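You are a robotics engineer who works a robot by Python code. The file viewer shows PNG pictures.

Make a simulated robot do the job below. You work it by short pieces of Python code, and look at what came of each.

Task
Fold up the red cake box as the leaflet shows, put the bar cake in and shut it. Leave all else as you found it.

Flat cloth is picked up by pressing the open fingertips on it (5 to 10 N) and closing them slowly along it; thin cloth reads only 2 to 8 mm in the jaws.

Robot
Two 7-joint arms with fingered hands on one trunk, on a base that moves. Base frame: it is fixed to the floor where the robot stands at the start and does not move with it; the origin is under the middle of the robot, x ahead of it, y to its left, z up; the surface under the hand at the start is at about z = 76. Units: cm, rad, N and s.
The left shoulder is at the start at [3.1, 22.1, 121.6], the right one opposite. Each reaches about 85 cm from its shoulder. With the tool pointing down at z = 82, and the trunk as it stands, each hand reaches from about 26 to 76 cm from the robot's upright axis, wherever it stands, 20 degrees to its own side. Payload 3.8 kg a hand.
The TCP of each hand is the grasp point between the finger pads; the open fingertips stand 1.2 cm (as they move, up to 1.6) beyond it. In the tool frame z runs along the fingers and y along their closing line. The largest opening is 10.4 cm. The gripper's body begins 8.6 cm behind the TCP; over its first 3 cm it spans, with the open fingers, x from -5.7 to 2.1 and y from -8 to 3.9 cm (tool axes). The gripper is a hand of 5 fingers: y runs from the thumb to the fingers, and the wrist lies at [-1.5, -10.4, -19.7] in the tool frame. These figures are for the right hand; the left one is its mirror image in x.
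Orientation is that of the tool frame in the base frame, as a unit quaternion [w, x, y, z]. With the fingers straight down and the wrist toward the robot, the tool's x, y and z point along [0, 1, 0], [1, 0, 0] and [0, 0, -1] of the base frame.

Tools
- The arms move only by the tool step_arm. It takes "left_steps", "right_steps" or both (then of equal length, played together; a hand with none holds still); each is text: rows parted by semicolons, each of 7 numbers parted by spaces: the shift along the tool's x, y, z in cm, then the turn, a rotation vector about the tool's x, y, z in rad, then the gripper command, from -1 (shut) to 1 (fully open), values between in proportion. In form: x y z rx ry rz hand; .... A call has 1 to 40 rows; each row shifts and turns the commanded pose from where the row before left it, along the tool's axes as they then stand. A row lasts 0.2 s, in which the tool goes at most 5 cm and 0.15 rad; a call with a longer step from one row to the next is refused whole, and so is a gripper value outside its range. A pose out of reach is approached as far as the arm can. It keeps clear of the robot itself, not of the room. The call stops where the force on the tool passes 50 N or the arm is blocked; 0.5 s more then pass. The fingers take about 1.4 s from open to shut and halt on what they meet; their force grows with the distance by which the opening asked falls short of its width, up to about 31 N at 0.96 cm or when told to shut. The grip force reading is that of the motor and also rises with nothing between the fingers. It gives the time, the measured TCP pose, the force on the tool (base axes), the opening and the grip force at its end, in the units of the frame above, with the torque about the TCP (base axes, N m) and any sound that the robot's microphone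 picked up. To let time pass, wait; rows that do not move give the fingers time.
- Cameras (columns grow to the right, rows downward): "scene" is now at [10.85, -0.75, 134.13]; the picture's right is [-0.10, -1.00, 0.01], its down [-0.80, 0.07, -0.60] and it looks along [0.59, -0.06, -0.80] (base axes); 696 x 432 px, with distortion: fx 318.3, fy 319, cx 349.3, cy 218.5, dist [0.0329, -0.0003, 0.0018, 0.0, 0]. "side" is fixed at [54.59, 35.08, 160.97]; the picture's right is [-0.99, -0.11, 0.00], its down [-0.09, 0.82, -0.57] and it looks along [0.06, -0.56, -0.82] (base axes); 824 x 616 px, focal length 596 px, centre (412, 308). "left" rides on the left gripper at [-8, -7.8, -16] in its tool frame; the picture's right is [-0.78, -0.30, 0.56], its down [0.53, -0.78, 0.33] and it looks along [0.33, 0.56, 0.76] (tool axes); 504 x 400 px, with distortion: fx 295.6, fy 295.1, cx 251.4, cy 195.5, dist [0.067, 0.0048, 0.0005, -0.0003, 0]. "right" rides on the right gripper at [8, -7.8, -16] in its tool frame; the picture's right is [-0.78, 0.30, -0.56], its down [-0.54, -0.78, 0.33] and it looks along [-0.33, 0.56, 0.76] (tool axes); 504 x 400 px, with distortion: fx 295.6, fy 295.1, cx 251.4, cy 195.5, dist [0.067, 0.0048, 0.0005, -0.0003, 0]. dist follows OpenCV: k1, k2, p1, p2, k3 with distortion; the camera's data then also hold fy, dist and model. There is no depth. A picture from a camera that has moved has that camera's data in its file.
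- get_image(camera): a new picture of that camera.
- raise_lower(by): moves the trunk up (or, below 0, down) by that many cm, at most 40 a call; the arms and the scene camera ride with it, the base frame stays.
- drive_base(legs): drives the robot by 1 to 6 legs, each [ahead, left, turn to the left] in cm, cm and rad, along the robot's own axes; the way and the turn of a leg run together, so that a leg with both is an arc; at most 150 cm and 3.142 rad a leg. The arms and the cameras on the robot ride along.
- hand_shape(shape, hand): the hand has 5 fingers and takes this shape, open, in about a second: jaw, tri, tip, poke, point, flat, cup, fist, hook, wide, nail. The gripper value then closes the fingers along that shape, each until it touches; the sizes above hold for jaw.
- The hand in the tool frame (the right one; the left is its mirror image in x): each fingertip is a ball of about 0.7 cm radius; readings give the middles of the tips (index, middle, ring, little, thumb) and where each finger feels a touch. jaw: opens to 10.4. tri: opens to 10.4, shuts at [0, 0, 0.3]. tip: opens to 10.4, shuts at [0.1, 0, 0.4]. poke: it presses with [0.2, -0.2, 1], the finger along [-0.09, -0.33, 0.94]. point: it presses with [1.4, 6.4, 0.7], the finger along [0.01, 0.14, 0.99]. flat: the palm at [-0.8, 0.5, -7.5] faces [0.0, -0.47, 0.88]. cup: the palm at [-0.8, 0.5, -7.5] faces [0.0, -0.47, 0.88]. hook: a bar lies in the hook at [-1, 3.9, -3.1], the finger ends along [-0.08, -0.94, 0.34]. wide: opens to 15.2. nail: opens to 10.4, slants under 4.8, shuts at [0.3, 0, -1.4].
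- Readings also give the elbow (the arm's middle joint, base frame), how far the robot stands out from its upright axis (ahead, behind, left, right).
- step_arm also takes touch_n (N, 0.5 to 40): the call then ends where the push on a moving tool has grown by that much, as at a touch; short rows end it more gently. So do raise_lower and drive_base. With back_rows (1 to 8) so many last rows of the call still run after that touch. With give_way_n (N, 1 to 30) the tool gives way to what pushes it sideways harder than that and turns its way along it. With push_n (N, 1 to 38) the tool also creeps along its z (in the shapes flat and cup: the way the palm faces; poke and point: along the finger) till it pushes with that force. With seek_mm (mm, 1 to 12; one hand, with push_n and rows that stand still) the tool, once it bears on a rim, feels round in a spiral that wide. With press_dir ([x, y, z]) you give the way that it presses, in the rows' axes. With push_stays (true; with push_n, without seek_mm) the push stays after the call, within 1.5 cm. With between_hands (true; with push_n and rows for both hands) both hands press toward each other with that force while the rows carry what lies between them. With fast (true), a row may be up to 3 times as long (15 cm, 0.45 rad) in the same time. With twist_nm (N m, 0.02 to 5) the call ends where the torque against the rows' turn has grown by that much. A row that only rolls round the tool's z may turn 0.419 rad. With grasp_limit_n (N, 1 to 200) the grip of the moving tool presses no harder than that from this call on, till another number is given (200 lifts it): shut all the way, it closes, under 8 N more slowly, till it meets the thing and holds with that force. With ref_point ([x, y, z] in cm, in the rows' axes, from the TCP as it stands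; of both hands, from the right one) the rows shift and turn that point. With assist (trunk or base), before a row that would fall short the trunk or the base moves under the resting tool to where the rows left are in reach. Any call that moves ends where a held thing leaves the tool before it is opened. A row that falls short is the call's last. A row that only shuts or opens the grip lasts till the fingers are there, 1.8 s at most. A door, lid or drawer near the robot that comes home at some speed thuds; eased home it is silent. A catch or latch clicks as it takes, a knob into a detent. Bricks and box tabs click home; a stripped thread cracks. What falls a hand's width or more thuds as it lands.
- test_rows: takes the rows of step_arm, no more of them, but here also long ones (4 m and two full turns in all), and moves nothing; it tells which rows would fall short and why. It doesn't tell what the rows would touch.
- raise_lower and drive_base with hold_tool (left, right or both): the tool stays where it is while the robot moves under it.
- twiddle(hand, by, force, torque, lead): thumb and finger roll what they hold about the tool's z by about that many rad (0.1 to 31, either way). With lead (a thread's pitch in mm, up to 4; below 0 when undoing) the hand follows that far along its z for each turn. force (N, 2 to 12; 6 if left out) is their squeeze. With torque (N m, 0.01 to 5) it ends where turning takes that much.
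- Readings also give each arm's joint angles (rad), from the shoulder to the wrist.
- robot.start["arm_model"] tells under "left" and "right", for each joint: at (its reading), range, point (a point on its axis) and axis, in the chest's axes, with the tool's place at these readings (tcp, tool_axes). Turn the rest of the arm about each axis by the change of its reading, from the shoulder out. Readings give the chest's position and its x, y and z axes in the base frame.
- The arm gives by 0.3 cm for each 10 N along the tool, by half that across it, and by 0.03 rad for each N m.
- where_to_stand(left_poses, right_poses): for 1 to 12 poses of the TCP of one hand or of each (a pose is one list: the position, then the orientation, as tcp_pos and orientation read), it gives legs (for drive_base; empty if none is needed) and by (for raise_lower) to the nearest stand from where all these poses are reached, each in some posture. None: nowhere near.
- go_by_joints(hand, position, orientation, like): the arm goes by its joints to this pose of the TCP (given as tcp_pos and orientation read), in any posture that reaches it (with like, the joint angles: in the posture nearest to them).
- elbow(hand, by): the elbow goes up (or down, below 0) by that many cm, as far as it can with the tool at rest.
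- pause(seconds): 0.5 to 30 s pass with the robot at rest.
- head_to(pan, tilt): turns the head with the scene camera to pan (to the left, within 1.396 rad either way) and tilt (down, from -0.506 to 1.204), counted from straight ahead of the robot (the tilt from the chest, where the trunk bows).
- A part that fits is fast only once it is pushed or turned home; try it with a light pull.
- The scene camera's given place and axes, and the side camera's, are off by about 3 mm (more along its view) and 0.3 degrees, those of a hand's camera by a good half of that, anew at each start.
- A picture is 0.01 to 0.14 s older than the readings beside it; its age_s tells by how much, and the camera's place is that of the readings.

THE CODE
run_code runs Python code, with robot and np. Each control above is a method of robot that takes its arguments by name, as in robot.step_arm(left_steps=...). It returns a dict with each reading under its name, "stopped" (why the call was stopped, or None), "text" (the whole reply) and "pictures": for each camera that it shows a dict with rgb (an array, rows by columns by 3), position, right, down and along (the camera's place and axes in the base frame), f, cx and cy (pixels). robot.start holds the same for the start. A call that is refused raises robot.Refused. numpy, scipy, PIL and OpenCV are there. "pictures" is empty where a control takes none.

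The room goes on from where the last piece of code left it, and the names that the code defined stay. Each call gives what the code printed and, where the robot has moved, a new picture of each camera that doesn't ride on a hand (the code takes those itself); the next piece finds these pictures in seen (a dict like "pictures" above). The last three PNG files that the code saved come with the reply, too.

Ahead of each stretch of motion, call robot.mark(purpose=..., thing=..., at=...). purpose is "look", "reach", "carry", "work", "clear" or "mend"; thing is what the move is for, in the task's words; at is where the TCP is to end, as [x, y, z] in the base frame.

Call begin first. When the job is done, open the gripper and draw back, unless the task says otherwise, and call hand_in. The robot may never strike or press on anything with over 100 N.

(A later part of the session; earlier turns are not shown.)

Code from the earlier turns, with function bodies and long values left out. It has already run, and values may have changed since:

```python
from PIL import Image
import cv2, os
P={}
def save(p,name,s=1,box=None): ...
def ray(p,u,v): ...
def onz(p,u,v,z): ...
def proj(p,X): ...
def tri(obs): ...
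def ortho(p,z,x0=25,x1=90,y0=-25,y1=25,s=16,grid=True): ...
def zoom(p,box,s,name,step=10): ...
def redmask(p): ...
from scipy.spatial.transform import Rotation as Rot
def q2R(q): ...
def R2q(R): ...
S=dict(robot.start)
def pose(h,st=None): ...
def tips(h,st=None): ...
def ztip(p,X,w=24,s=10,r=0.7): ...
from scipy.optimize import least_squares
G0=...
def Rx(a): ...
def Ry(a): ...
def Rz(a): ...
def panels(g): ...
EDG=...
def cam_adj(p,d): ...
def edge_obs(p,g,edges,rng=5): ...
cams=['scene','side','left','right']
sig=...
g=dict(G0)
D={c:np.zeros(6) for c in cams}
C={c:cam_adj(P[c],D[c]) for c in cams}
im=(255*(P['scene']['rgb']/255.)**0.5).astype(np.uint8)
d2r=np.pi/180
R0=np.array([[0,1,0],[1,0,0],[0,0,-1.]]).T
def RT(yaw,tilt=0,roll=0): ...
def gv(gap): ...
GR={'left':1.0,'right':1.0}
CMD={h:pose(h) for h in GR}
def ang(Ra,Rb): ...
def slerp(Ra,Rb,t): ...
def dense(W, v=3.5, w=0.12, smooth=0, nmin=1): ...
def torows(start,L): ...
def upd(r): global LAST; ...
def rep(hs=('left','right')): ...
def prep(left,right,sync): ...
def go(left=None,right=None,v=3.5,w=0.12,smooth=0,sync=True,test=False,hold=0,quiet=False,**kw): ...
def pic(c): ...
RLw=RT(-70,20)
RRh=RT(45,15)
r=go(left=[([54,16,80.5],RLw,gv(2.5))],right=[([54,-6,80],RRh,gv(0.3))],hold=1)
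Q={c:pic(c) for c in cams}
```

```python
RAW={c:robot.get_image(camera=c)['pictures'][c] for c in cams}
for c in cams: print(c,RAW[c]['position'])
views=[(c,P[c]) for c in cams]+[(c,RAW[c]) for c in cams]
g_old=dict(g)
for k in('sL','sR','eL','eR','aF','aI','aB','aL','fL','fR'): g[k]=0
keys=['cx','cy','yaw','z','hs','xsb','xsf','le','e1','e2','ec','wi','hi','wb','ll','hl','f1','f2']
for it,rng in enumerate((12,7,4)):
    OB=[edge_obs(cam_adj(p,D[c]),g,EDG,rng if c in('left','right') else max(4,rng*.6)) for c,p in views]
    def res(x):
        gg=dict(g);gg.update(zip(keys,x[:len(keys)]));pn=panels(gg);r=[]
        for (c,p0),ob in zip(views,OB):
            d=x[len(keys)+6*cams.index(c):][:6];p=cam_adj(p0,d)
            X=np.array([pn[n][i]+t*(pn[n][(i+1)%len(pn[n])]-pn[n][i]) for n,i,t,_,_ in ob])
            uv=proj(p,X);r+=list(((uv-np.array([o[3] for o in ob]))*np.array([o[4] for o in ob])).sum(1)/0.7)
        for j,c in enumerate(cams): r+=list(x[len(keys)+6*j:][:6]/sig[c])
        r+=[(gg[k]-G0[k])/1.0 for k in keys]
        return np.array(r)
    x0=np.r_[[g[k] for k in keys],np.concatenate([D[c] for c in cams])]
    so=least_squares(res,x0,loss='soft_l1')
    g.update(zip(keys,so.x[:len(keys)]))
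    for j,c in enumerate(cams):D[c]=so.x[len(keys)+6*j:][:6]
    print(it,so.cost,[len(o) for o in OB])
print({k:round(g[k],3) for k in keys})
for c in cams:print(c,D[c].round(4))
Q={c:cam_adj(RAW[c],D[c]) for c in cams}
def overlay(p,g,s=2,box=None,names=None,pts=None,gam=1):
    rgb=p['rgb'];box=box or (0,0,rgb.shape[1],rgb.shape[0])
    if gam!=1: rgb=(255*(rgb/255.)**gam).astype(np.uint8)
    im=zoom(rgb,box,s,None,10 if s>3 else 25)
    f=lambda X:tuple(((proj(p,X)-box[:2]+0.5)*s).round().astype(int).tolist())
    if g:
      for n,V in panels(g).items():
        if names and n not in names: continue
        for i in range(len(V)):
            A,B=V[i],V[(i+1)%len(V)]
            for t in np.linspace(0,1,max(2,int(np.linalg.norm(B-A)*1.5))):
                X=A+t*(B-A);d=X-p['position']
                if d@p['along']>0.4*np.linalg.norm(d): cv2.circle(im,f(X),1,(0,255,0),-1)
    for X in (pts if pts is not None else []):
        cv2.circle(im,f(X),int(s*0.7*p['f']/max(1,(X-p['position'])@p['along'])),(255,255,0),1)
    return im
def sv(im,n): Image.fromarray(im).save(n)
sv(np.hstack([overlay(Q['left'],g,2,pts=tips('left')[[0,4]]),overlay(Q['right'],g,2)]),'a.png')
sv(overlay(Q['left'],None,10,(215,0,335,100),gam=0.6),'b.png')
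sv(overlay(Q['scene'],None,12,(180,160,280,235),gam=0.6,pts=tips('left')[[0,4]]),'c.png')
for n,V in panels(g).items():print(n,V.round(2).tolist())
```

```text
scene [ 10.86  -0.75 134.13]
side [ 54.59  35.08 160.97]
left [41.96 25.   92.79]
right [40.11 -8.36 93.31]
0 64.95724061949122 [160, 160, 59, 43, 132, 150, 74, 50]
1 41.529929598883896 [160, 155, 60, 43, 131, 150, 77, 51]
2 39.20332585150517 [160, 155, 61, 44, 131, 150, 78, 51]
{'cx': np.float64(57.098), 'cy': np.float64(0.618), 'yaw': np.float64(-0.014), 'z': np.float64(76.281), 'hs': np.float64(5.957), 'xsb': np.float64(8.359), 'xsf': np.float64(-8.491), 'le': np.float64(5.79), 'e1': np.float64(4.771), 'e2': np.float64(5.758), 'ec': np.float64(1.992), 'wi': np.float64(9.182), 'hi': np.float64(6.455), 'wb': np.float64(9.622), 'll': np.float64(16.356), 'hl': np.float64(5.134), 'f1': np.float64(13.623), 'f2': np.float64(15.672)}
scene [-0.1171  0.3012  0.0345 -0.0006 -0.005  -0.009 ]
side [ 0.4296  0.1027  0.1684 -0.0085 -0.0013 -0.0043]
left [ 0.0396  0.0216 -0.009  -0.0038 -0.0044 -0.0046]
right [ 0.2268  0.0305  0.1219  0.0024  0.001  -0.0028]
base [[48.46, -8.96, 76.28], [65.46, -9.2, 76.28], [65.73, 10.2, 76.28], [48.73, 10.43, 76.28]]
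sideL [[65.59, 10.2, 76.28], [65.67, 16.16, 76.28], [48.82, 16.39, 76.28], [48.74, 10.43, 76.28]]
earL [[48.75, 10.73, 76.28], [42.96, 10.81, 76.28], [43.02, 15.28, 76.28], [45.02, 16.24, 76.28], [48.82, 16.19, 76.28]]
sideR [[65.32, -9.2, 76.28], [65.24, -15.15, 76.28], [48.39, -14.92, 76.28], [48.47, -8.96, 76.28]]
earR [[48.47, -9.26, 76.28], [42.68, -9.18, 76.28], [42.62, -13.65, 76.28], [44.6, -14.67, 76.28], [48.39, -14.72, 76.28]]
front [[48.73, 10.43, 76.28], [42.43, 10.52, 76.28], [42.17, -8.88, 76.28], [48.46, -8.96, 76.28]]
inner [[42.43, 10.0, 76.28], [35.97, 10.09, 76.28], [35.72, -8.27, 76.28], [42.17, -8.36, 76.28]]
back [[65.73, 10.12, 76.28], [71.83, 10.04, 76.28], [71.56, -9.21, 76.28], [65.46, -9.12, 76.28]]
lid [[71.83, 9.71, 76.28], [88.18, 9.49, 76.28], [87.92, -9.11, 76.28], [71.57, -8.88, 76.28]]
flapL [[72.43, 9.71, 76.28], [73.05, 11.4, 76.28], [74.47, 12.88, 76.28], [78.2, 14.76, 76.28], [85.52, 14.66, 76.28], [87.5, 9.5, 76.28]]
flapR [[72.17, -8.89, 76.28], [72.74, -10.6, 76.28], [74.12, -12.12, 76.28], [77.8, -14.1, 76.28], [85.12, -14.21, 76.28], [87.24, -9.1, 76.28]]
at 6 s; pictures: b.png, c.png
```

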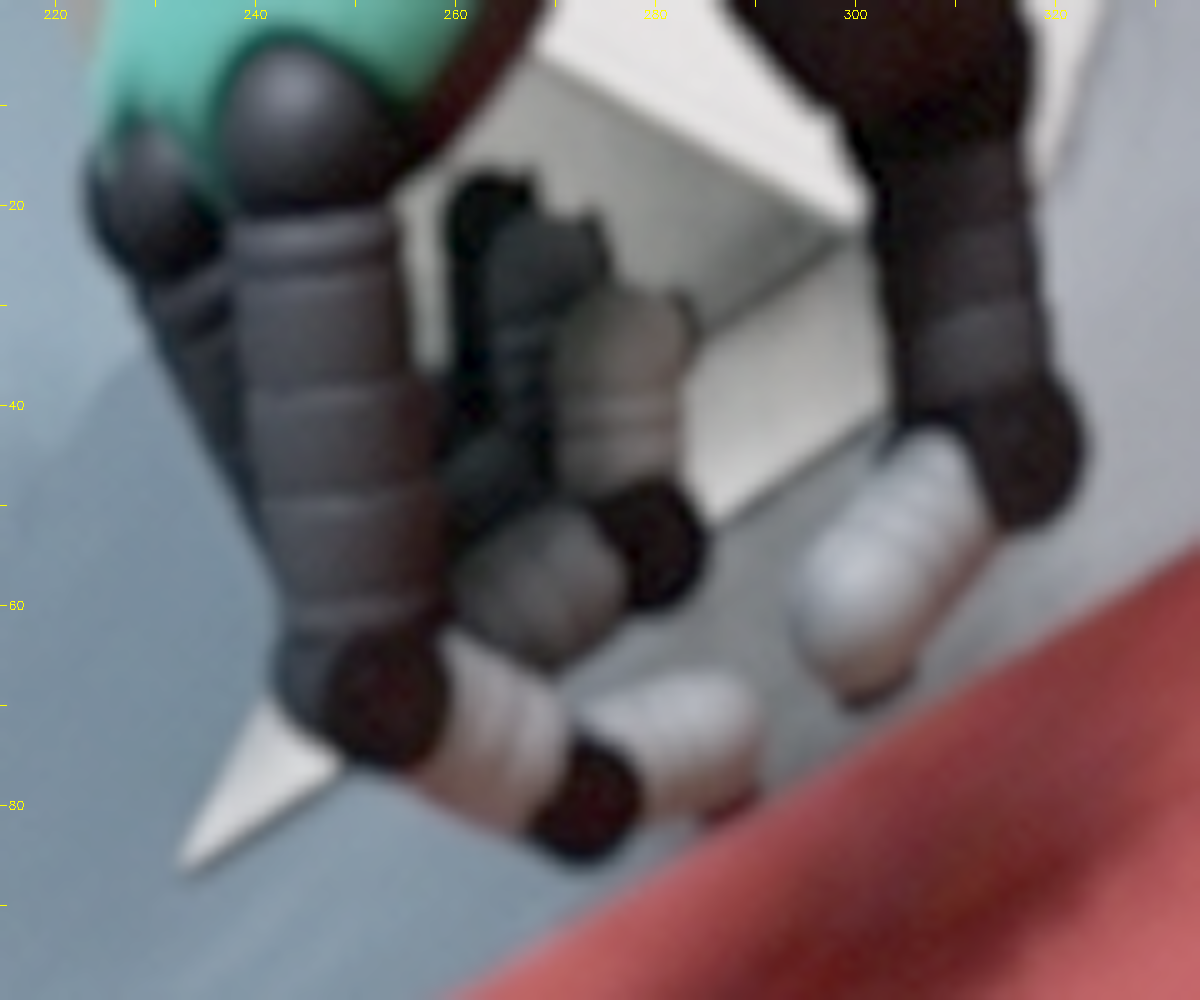

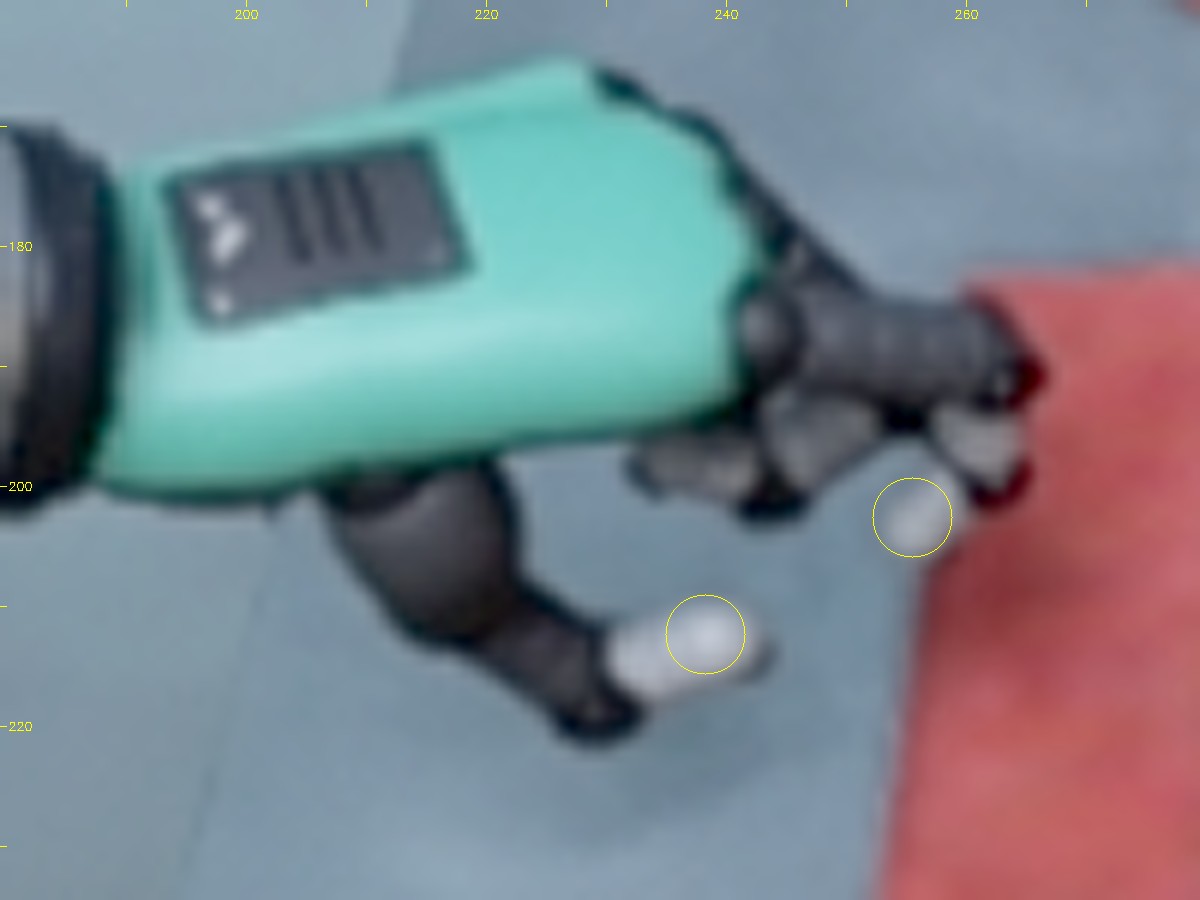

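```python
pL,RL=pose('left')
for n,a,b in [('IP',(273.5,310.5),(229,219.5)),('tip',(260,275),(238.7,212.3)),('idx DIP',(240,193),(263,200)),('idx tip',(243,217),(255.5,202.5))]:
    X,e=tri([(Q['left'],*a),(Q['scene'],*b)]);print(n,X.round(2),(RL.T@(X-pL)).round(2),np.round(e,1))
print(tips('left')[[4,0]].round(2))
sv(overlay(Q['left'],g,7,(200,160,330,350),gam=0.6,pts=tips('left')[[0,4]]),'a.png')
sv(overlay(Q['right'],g,8,(205,170,320,330),gam=0.6),'b.png')
sv(overlay(Q['left'],g,2),'c.png')
```

```text
IP [51.34 20.1  81.08] [-0.94 -4.25 -2.08] [0.7 0.2]
tip [52.59 18.2  81.4 ] [-0.42 -2.07 -1.62] [2.5 0.7]
idx DIP [54.05 13.01 83.14] [-0.82  3.58 -1.43] [1.8 0.6]
idx tip [53.9  14.63 82.57] [-0.4   1.91 -1.42] [2.8 0.9]
[[52.78 18.33 81.38]
 [54.13 14.7  82.55]]
at 6 s; pictures: a.png, b.png, c.png
```

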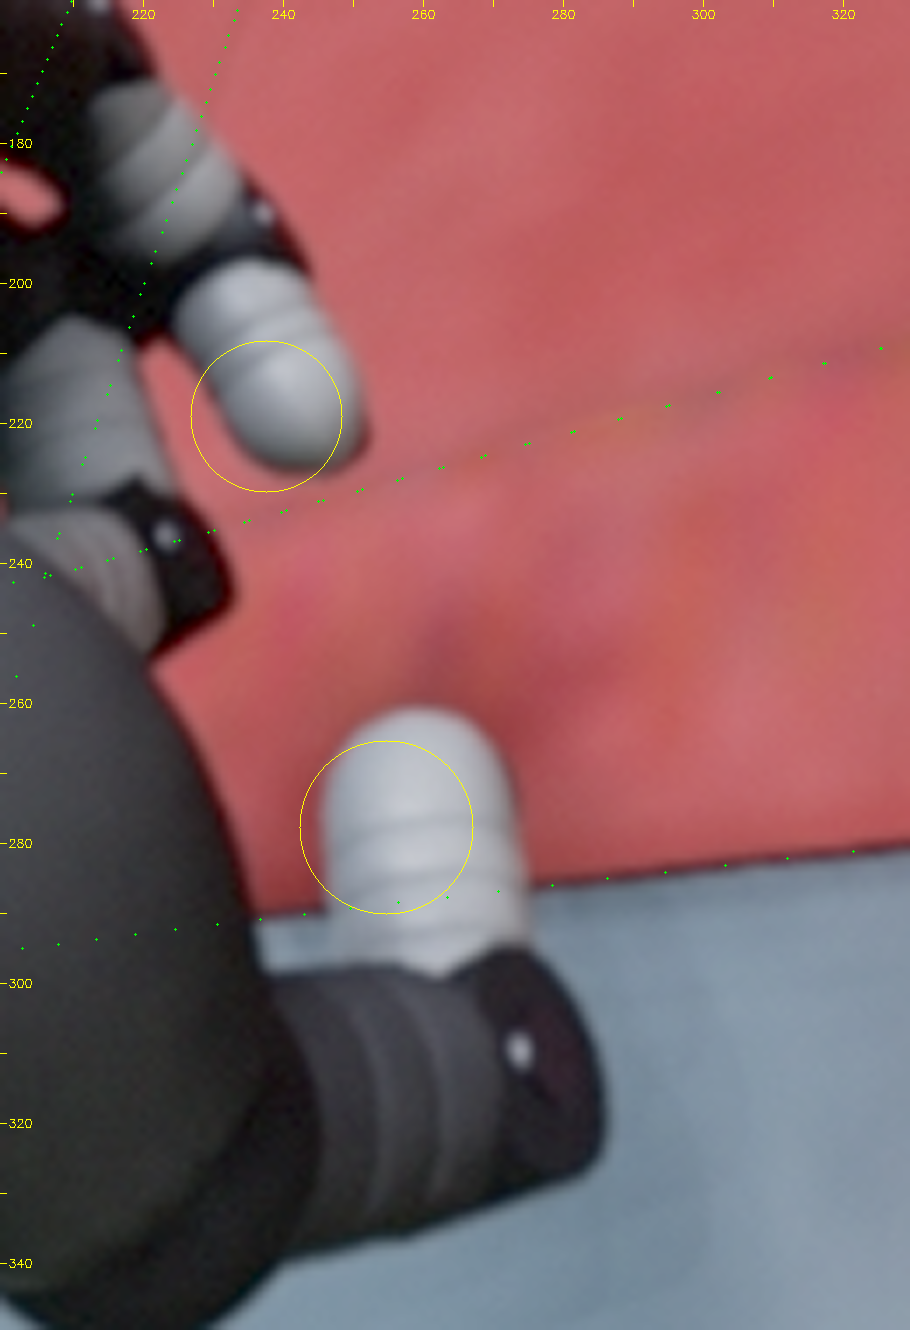

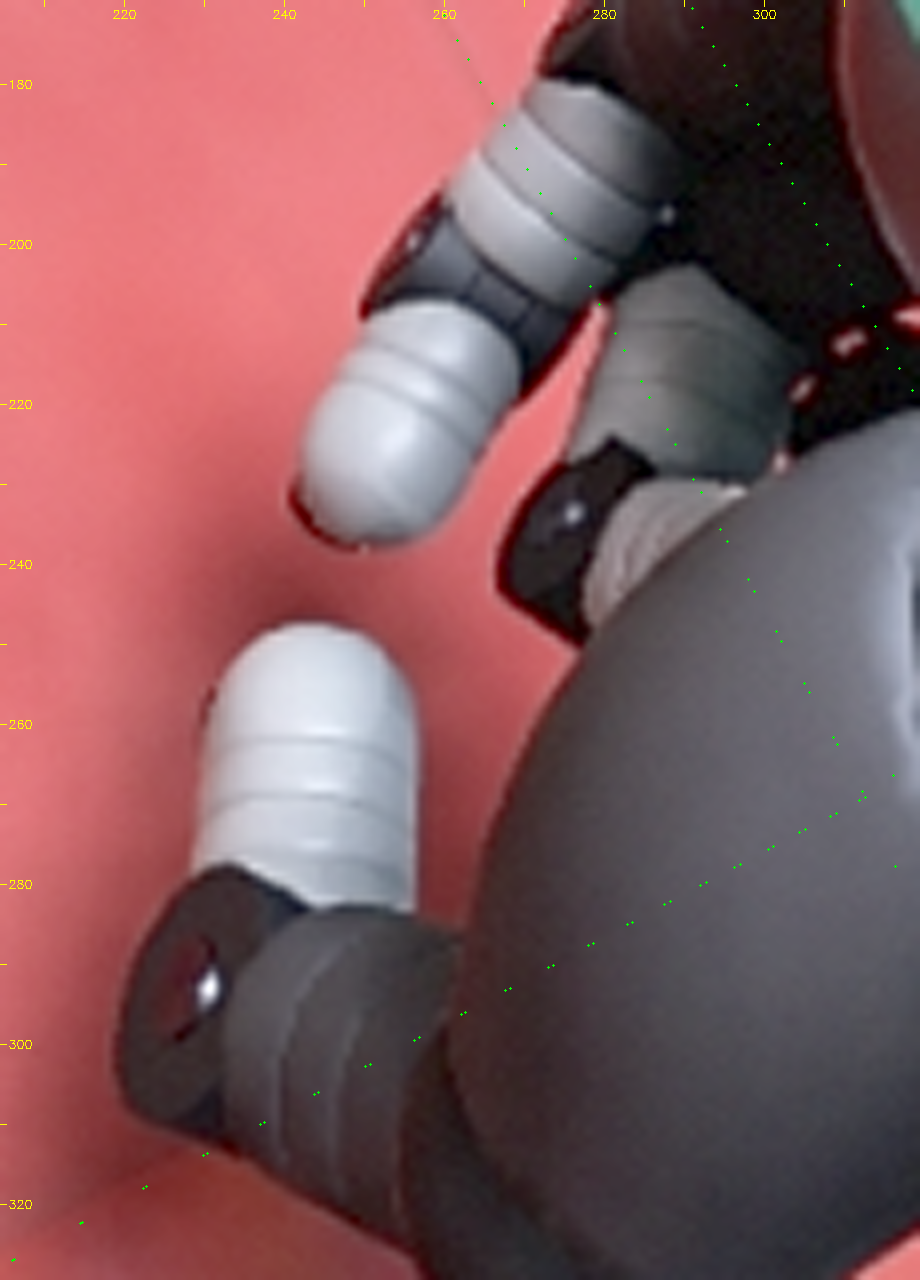

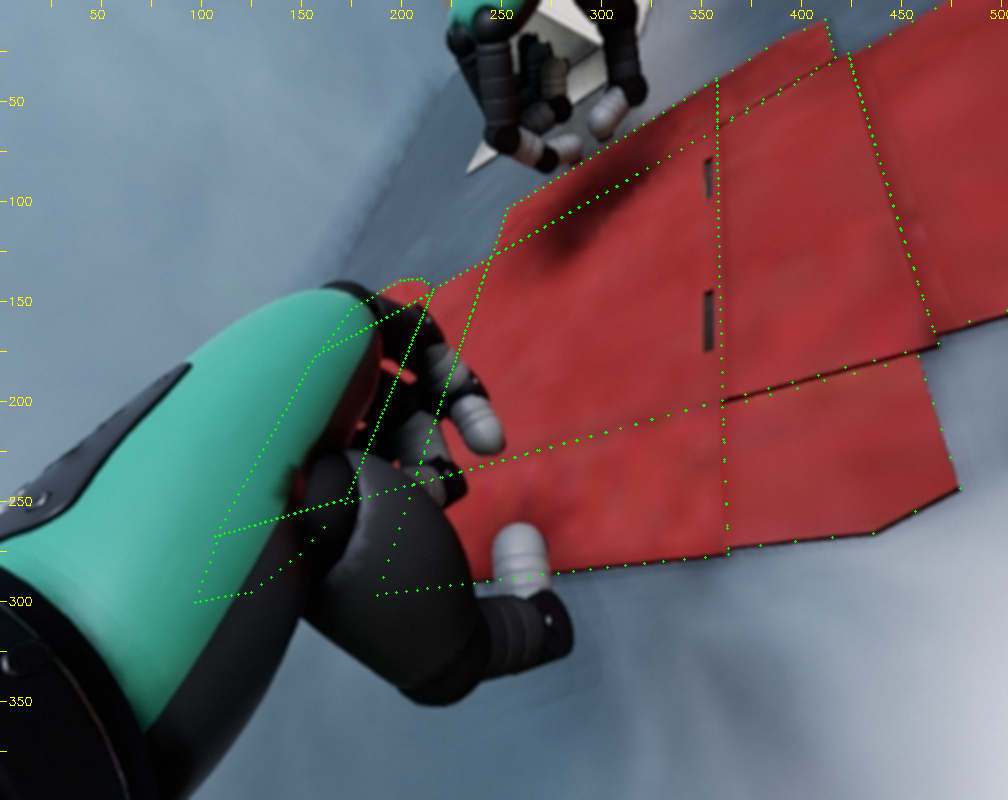

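```python
def planeview(p,o,ex,ey,xr,yr,s=60,gam=0.6):
    xs=xr[0]+np.arange(int((xr[1]-xr[0])*s))/s; ys=yr[0]+np.arange(int((yr[1]-yr[0])*s))/s
    X=o+xs[None,:,None]*ex+ys[:,None,None]*ey
    uv=proj(p,X).astype(np.float32)
    im=cv2.remap(p['rgb'],uv[...,0],uv[...,1],cv2.INTER_CUBIC);im=(255*(im/255.)**gam).astype(np.uint8)
    for a in range(int(np.ceil(xr[0])),int(xr[1])+1):
        cv2.putText(im,str(a),(int((a-xr[0])*s)-5,14),0,0.45,(255,255,0),1)
        for b in range(int(np.ceil(yr[0])),int(yr[1])+1):
            cv2.circle(im,(int((a-xr[0])*s),int((b-yr[0])*s)),1,(255,255,0),-1)
    for b in range(int(np.ceil(yr[0])),int(yr[1])+1): cv2.putText(im,str(b),(2,int((b-yr[0])*s)+4),0,0.45,(255,255,0),1)
    return im
pR,RR=pose('right')
sv(planeview(Q['left'],pR+0.25*RR[:,0],RR[:,1],RR[:,2],(-7,7),(-9,2),90),'a.png')
sv(planeview(Q['scene'],pL-0.25*RL[:,0],RL[:,1],RL[:,2],(-7,7),(-9,2),70),'b.png')
```

```text
at 6 s; pictures: a.png, b.png
```

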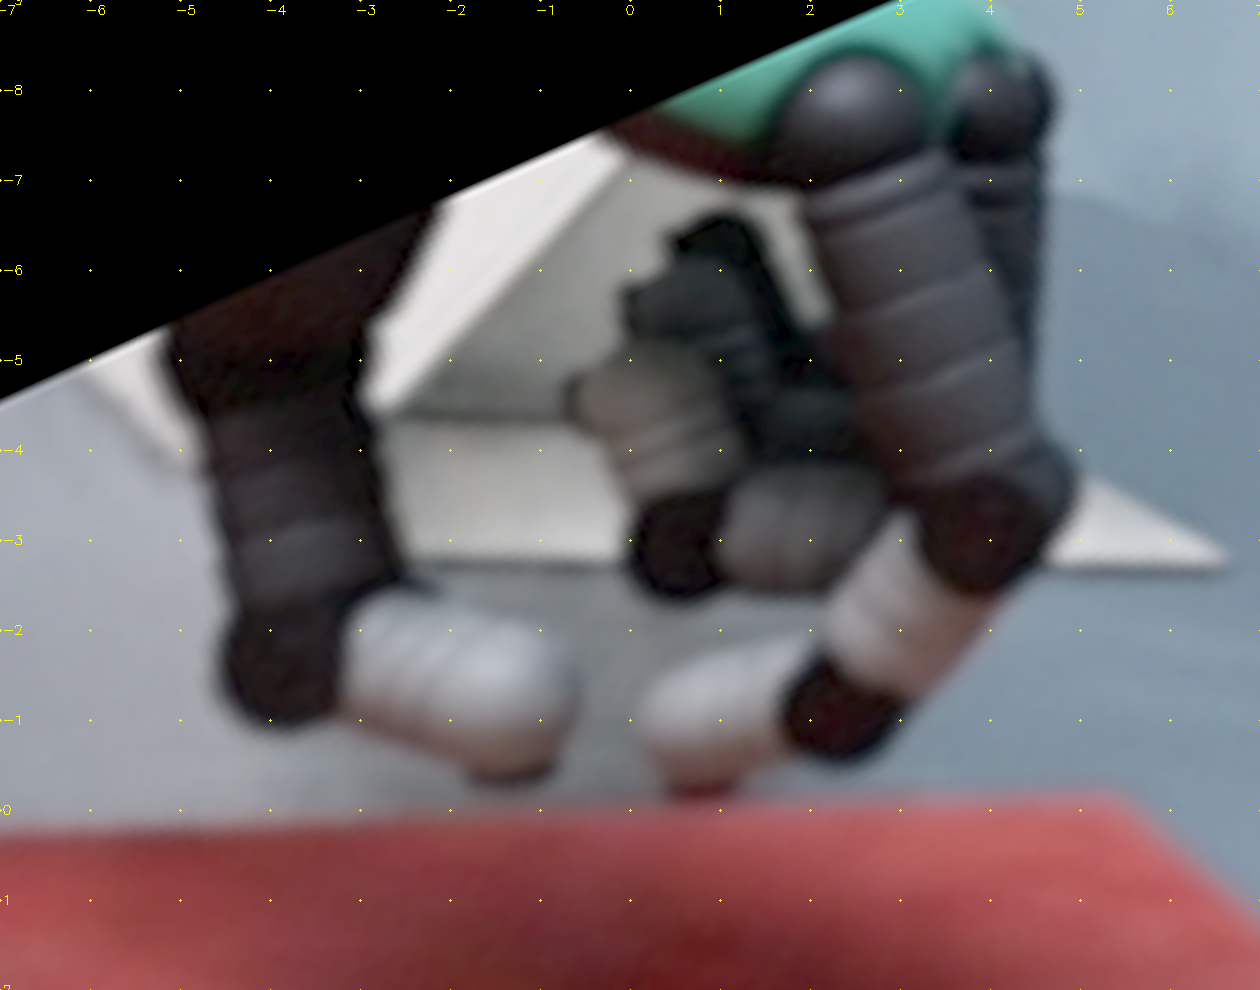

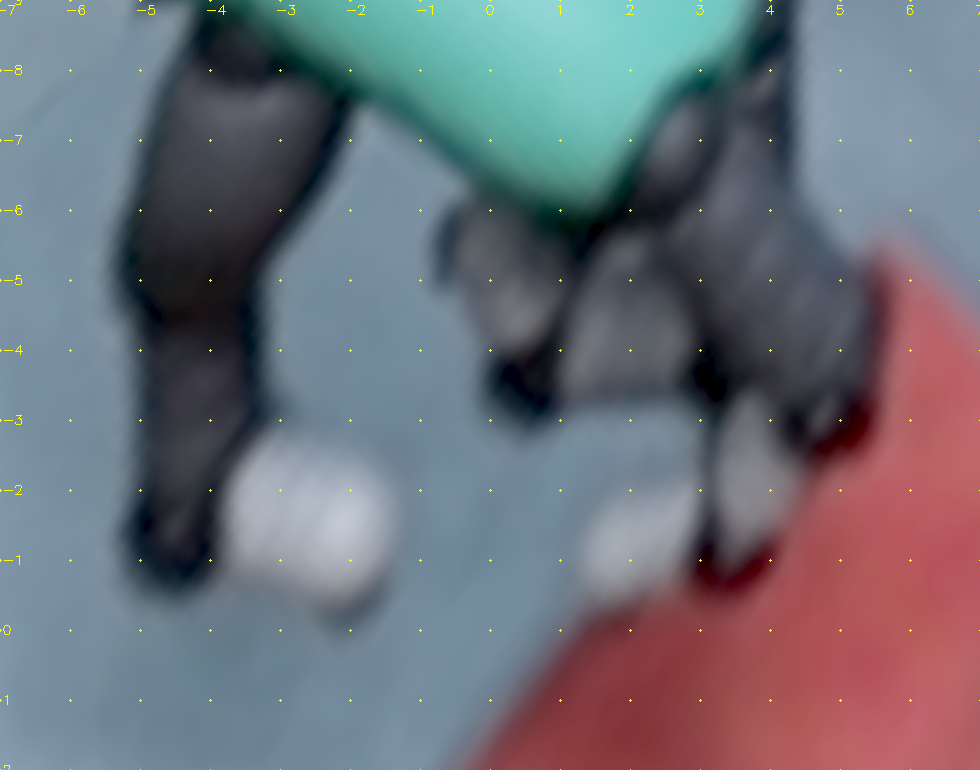

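```python
def tcp_for(X,R,off): return np.array(X,float)-R@np.array(off,float)
RLw=RT(-75,8);RRh=RT(45,2)
robot.mark(purpose='reach',thing='floor panel (hold down) and left side wall edge of the red cake box',at=[53.6,15,75.7])
go(left=[(tcp_for([53,17.8,77.9],RLw,[-0.2,-2.6,-1.55]),RLw,gv(3.8))],right=[([54,-6,76.6],RRh)],v=1.5,hold=1)
print(S['left_fingertips'],S['right_fingertips'])
p,R=pose('right')
r=go(right=[(p+[0,0,-1.6],)],v=0.2,touch_n=2.5)
print(r['text'])
```

```text
t 6.9 stopped: None {}
  left tcp [53.95, 15.26, 76.62] F [0.2, -0.3, -0.1] gap 3.84 0.0 thumb [53.09 18.08 77.74] index [54.48 12.89 78.41]
  right tcp [54.01, -5.93, 76.47] F [0.1, -0.4, 0.7] gap 0.34 0.1 thumb [53.17 -6.37 77.92] index [54.37 -5.05 77.84]
[[-0.11, 2.65, -1.43], [0.9, -0.36, -4.73], [2.44, -0.68, -5.48], [3.58, -0.75, -6.22], [-0.1, -2.76, -1.52]] [[0.37, 0.93, -1.33], [-0.96, -0.38, -4.74], [-2.57, -0.72, -5.53], [-3.69, -0.81, -6.19], [0.3, -0.85, -1.48]]
t 8.7 stopped: stopped in row 7 (right hand): the force on the tool changed by as much as was asked; the commanded pose now lies on the row's line, as far along as the tool got {'right_touch': [None, None, None, None, [0.25, -0.84, -0.77]]}
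  left tcp [53.96, 15.24, 76.62] F [0.5, -0.4, 0.6] gap 3.84 0.1 thumb [53.1  18.06 77.73] index [54.48 12.88 78.41]
  right tcp [54.0, -5.91, 75.54] F [-0.3, 0.0, 0.0] gap 0.4 0.1 thumb [53.16 -6.35 76.99] index [54.36 -5.03 76.91]
time_s: 8.7
left_tcp_pos: [53.96, 15.24, 76.62]
left_orientation: [0.071, 0.989, 0.13, 0.008]
left_ft_force: [0.5, -0.4, 0.6]
left_torque: [0.01, -0.02, 0.03]
left_finger_gap: 3.84
left_gripper_force: 0.1
left_shape: nail
left_fingertips: [[-0.11, 2.65, -1.43], [0.9, -0.36, -4.73], [2.44, -0.68, -5.48], [3.58, -0.75, -6.22], [-0.1, -2.76, -1.52]]
left_joint angles: [0.628, 0.405, -0.457, 1.086, 1.323, -1.21, -1.304]
left_elbow: [19.79, 32.42, 99.89]
right_tcp_pos: [54.0, -5.91, 75.54]
right_orientation: [0.004, 0.381, 0.924, 0.018]
right_ft_force: [-0.3, 0.0, 0.0]
right_torque: [0.01, 0.0, -0.01]
right_finger_gap: 0.4
right_gripper_force: 0.1
right_shape: nail
right_fingertips: [[0.37, 0.93, -1.33], [-0.96, -0.38, -4.74], [-2.57, -0.72, -5.53], [-3.69, -0.81, -6.19], [0.3, -0.85, -1.48]]
right_touch: [-, -, -, -, [0.25, -0.84, -0.77]]
right_joint angles: [0.62, 0.412, -0.805, 1.358, 0.826, -0.852, -0.257]
right_elbow: [19.17, -32.0, 98.9]
right joints allow a turn about the tool's z of: [2.443, -1.222]
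trunk travel left (down, up): [-29.0, 16.6]
robot x, y, heading: [-0.08, -0.22, -0.001]
stands out: [60.3, 31.6, 39.5, 39.8]
chest position: [-0.9, 0.03, 121.88]
chest axes: [[0.9972, 0.0001, -0.0744], [-0.0001, 1.0, 0.0], [0.0744, 0.0, 0.9972]]
head pan, tilt: [-0.098, 0.859]
stopped in row 7 (right hand): the force on the tool changed by as much as was asked; the commanded pose now lies on the row's line, as far along as the tool got
at 9 s; pictures: scene, side
```

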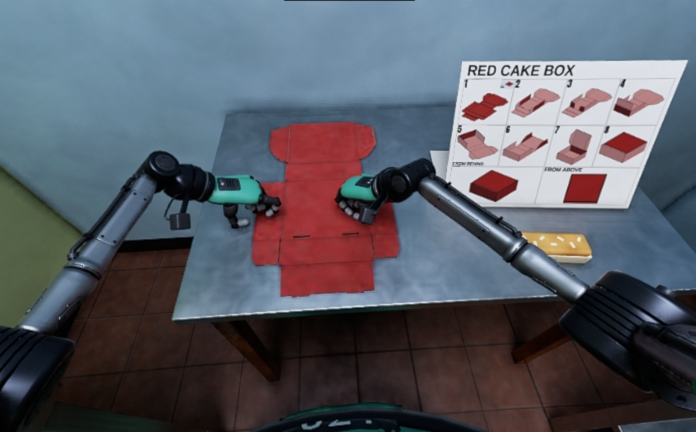

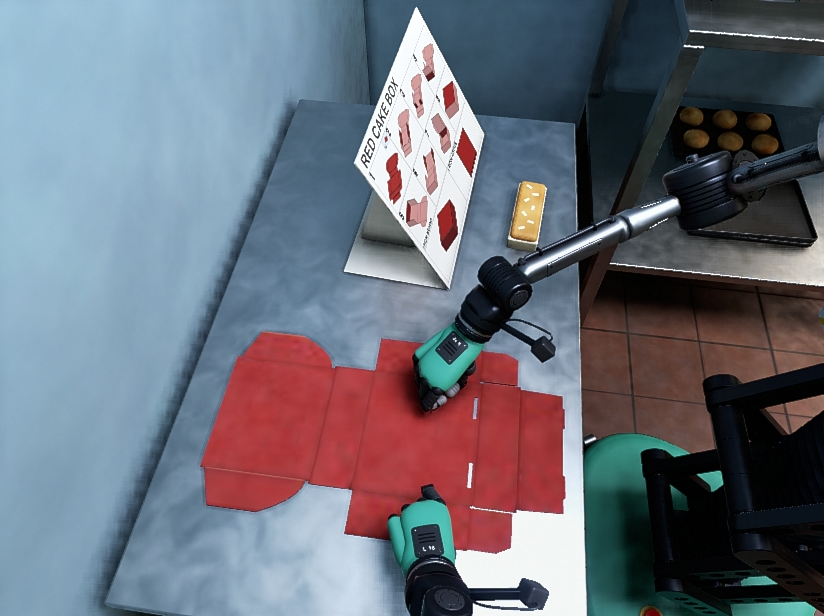

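```python
def press(h,n,rows=3,stay=True):
    kw=dict(push_n=n)
    if stay: kw['push_stays']=True
    r=robot.step_arm(**{h+'_steps':';'.join(['0 0 0 0 0 0 %.4f'%GR[h]]*rows)},**kw);upd(r);CMD[h]=pose(h);rep();return r
robot.mark(purpose='work',thing='hold down the floor panel of the red cake box',at=[54,-5.9,75.4])
r=press('right',12)
robot.mark(purpose='reach',thing='left side wall edge of the red cake box',at=[54,15.0,75.7])
p,R=pose('left')
r=go(left=[(p+[0,-0.3,-1.5],)],v=0.2,touch_n=2.5)
print(r['text'])
```

```text
t 9.8 stopped: None {'right_touch': [[0.79, 0.77, -0.96], None, None, None, [0.17, -0.5, -1.12]]}
  left tcp [53.92, 15.23, 76.63] F [0.1, -0.4, -0.2] gap 3.84 0.0 thumb [53.06 18.05 77.74] index [54.44 12.87 78.42]
  right tcp [54.01, -5.98, 75.46] F [2.1, -0.1, 5.8] gap 0.43 7.4 thumb [53.28 -6.26 77.2 ] index [54.06 -5.26 77.12]
t 11.9 stopped: stopped in row 8 (left hand): the force on the tool changed by as much as was asked; the commanded pose now lies on the row's line, as far along as the tool got {'right_touch': [[0.65, 0.57, -1.01], None, None, None, [0.16, -0.71, -1.22]]}
  left tcp [53.87, 15.0, 75.71] F [0.7, -0.1, -0.5] gap 3.84 0.1 thumb [53.01 17.82 76.82] index [54.39 12.64 77.5 ]
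  right tcp [54.1, -5.8, 75.36] F [-1.5, -1.2, 11.3] gap 0.36 1.9 thumb [53.44 -6.12 77.12] index [54.11 -5.23 76.99]
time_s: 11.9
left_tcp_pos: [53.87, 15.0, 75.71]
left_orientation: [0.071, 0.989, 0.131, 0.009]
left_ft_force: [0.7, -0.1, -0.5]
left_torque: [-0.01, 0.02, -0.01]
left_finger_gap: 3.84
left_gripper_force: 0.1
left_shape: nail
left_fingertips: [[-0.11, 2.65, -1.43], [0.9, -0.36, -4.73], [2.44, -0.68, -5.48], [3.58, -0.75, -6.22], [-0.1, -2.76, -1.52]]
left_joint angles: [0.632, 0.389, -0.461, 1.049, 1.321, -1.196, -1.332]
left_elbow: [19.66, 32.26, 99.67]
right_tcp_pos: [54.1, -5.8, 75.36]
right_orientation: [0.007, 0.381, 0.924, 0.023]
right_ft_force: [-1.5, -1.2, 11.3]
right_still pressing with: 12
right_torque: [0.07, 0.01, 0.01]
right_finger_gap: 0.36
right_gripper_force: 1.9
right_shape: nail
right_fingertips: [[0.4, 0.49, -1.61], [-0.8, -0.38, -5.09], [-2.49, -0.65, -5.85], [-3.6, -0.76, -6.51], [0.25, -0.61, -1.79]]
right_touch: [[0.65, 0.57, -1.01], -, -, -, [0.16, -0.71, -1.22]]
right_joint angles: [0.62, 0.403, -0.805, 1.34, 0.831, -0.834, -0.271]
right_elbow: [19.35, -31.65, 99.17]
left joints allow a turn about the tool's z of: [0.524, -3.491]
trunk travel left (down, up): [-29.0, 16.6]
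robot x, y, heading: [-0.08, -0.22, -0.001]
stands out: [60.2, 31.6, 39.0, 39.6]
chest position: [-1.08, -0.02, 121.92]
chest axes: [[0.9973, 0.0, -0.0731], [0.0, 1.0, 0.0], [0.0731, 0.0, 0.9973]]
head pan, tilt: [-0.098, 0.859]
stopped in row 8 (left hand): the force on the tool changed by as much as was asked; the commanded pose now lies on the row's line, as far along as the tool got
at 12 s; pictures: scene, side
```

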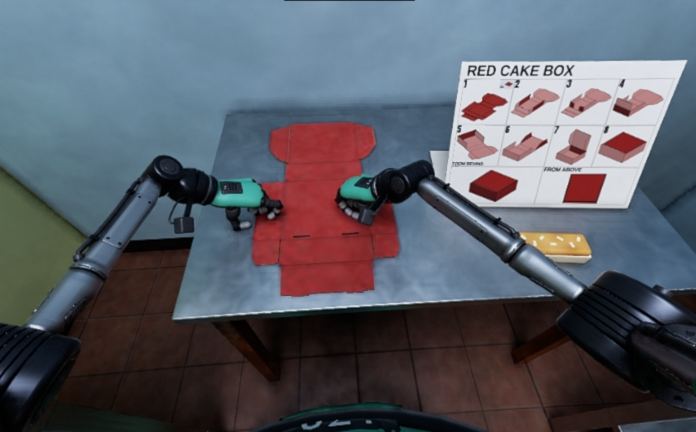

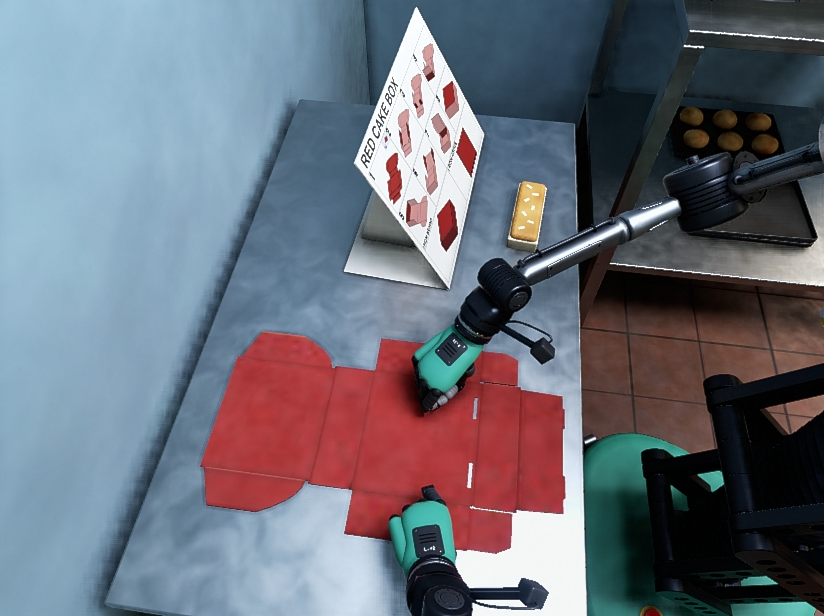

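```python
robot.mark(purpose='work',thing='left side wall of the red cake box: nail under its edge',at=[53.9,13.6,75.6])
p,R=pose('left')
r=go(left=[(p+[0,-1.4,0],)],v=0.25,push_n=2.5,hold=2)
print(S['left_fingertips'],S.get('left_touch'))
q=pic('left');sv(overlay(q,g,5,(190,170,400,360),gam=0.7),'a.png')
```

```text
t 14.0 stopped: None {'left_touch': [None, None, None, None, [-0.66, -2.49, -0.66]], 'right_touch': [[0.56, 0.69, -1.14], None, None, None, [0.24, -0.59, -1.05]]}
  left tcp [53.93, 13.93, 75.79] F [1.3, 7.6, 1.8] gap 4.01 0.1 thumb [52.99 16.83 76.8 ] index [54.45 11.56 77.57]
  right tcp [54.12, -5.84, 75.36] F [0.2, -1.7, 11.6] gap 0.34 1.6 thumb [53.45 -6.27 77.01] index [54.13 -5.27 76.99]
[[-0.11, 2.65, -1.43], [0.9, -0.36, -4.73], [2.44, -0.68, -5.48], [3.58, -0.75, -6.22], [-0.15, -2.88, -1.42]] [None, None, None, None, [-0.66, -2.49, -0.66]]
at 14 s; pictures: scene, side, a.png
```

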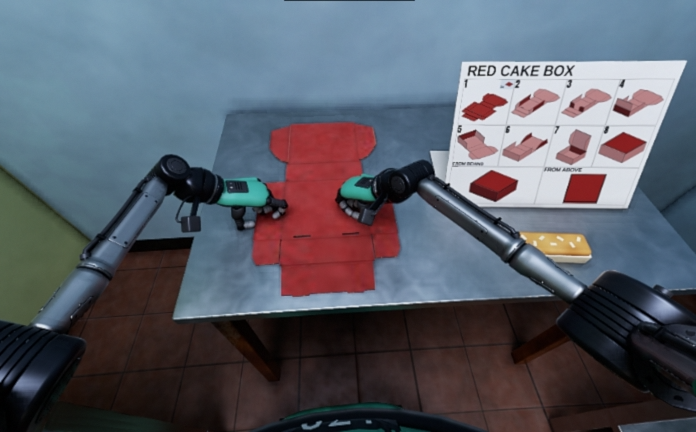

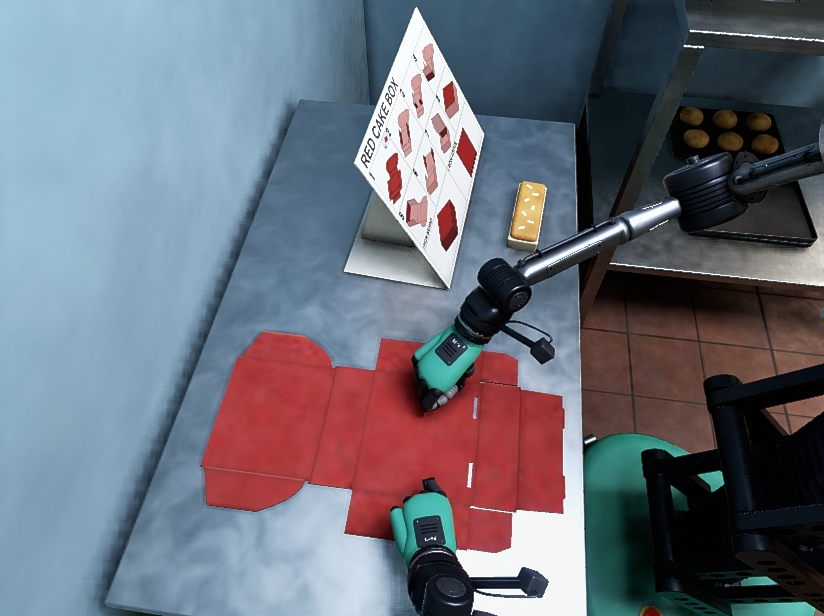

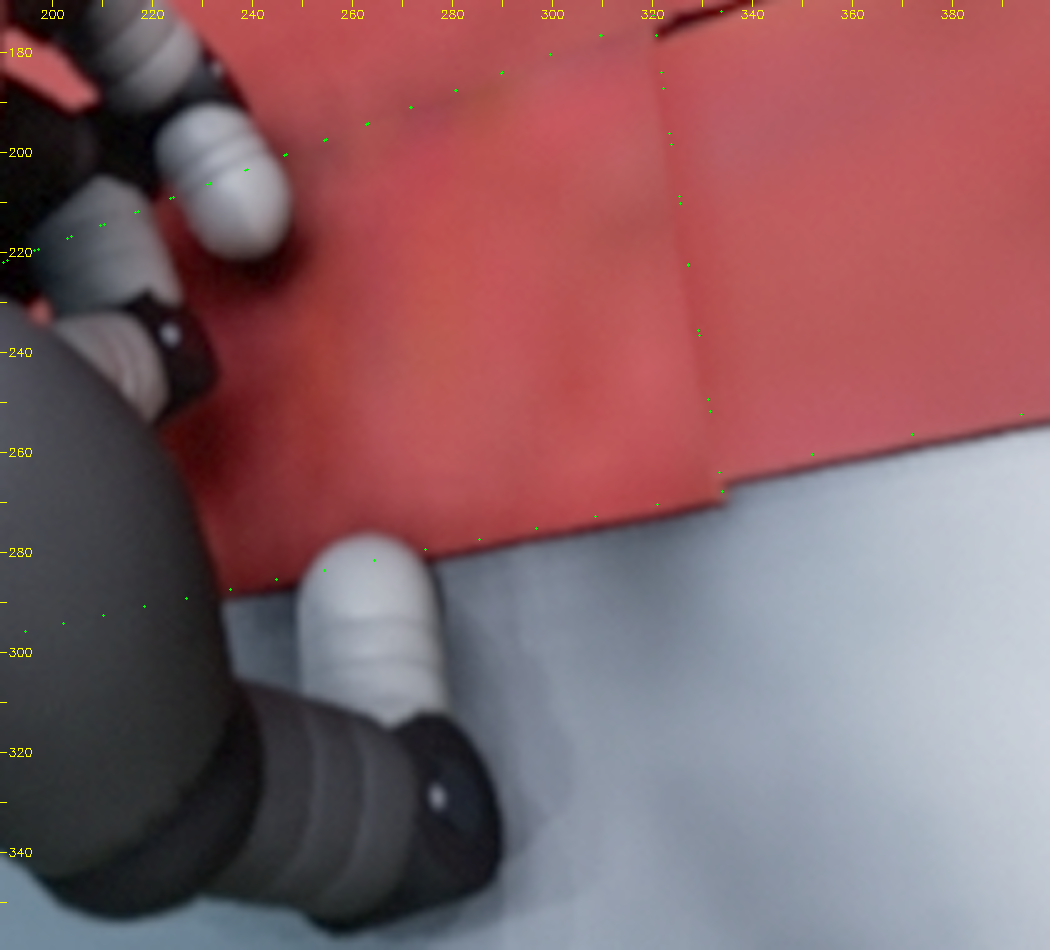

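```python
robot.mark(purpose='work',thing='left side wall of the red cake box: fold up',at=[53.9,12.8,79.2])
p,R=pose('left');p0L=p.copy()
rad=5.9
wp=[(p+[0,-(rad)*(1-np.cos(t*d2r))+0.05*min(1,t/10),rad*np.sin(t*d2r)-0.15*np.sin(t*d2r)],) for t in (3,7,12,18,24,30,36)]
r=go(left=wp,hold=2)
print(S['left_fingertips'],S.get('left_touch'))
q=pic('left');sv(overlay(q,g,2,gam=0.7),'a.png')
q=pic('right');sv(overlay(q,g,2,gam=0.7),'b.png')
```

```text
t 16.3 stopped: None {'right_touch': [[0.71, 0.82, -0.99], None, None, None, [0.06, -0.79, -1.1]]}
  left tcp [53.98, 12.37, 79.1] F [0.3, 0.1, -0.3] gap 3.79 0.1 thumb [53.14 15.16 80.25] index [54.5  10.   80.88]
  right tcp [54.31, -5.8, 75.36] F [-0.7, -2.6, 11.2] gap 0.37 2.7 thumb [53.64 -6.23 77.01] index [54.38 -5.18 76.95]
[[-0.11, 2.65, -1.43], [0.9, -0.36, -4.73], [2.44, -0.68, -5.48], [3.58, -0.75, -6.22], [-0.08, -2.72, -1.54]] [None, None, None, None, [-0.66, -2.49, -0.66]]
at 16 s; pictures: scene, side, a.png, b.png
```

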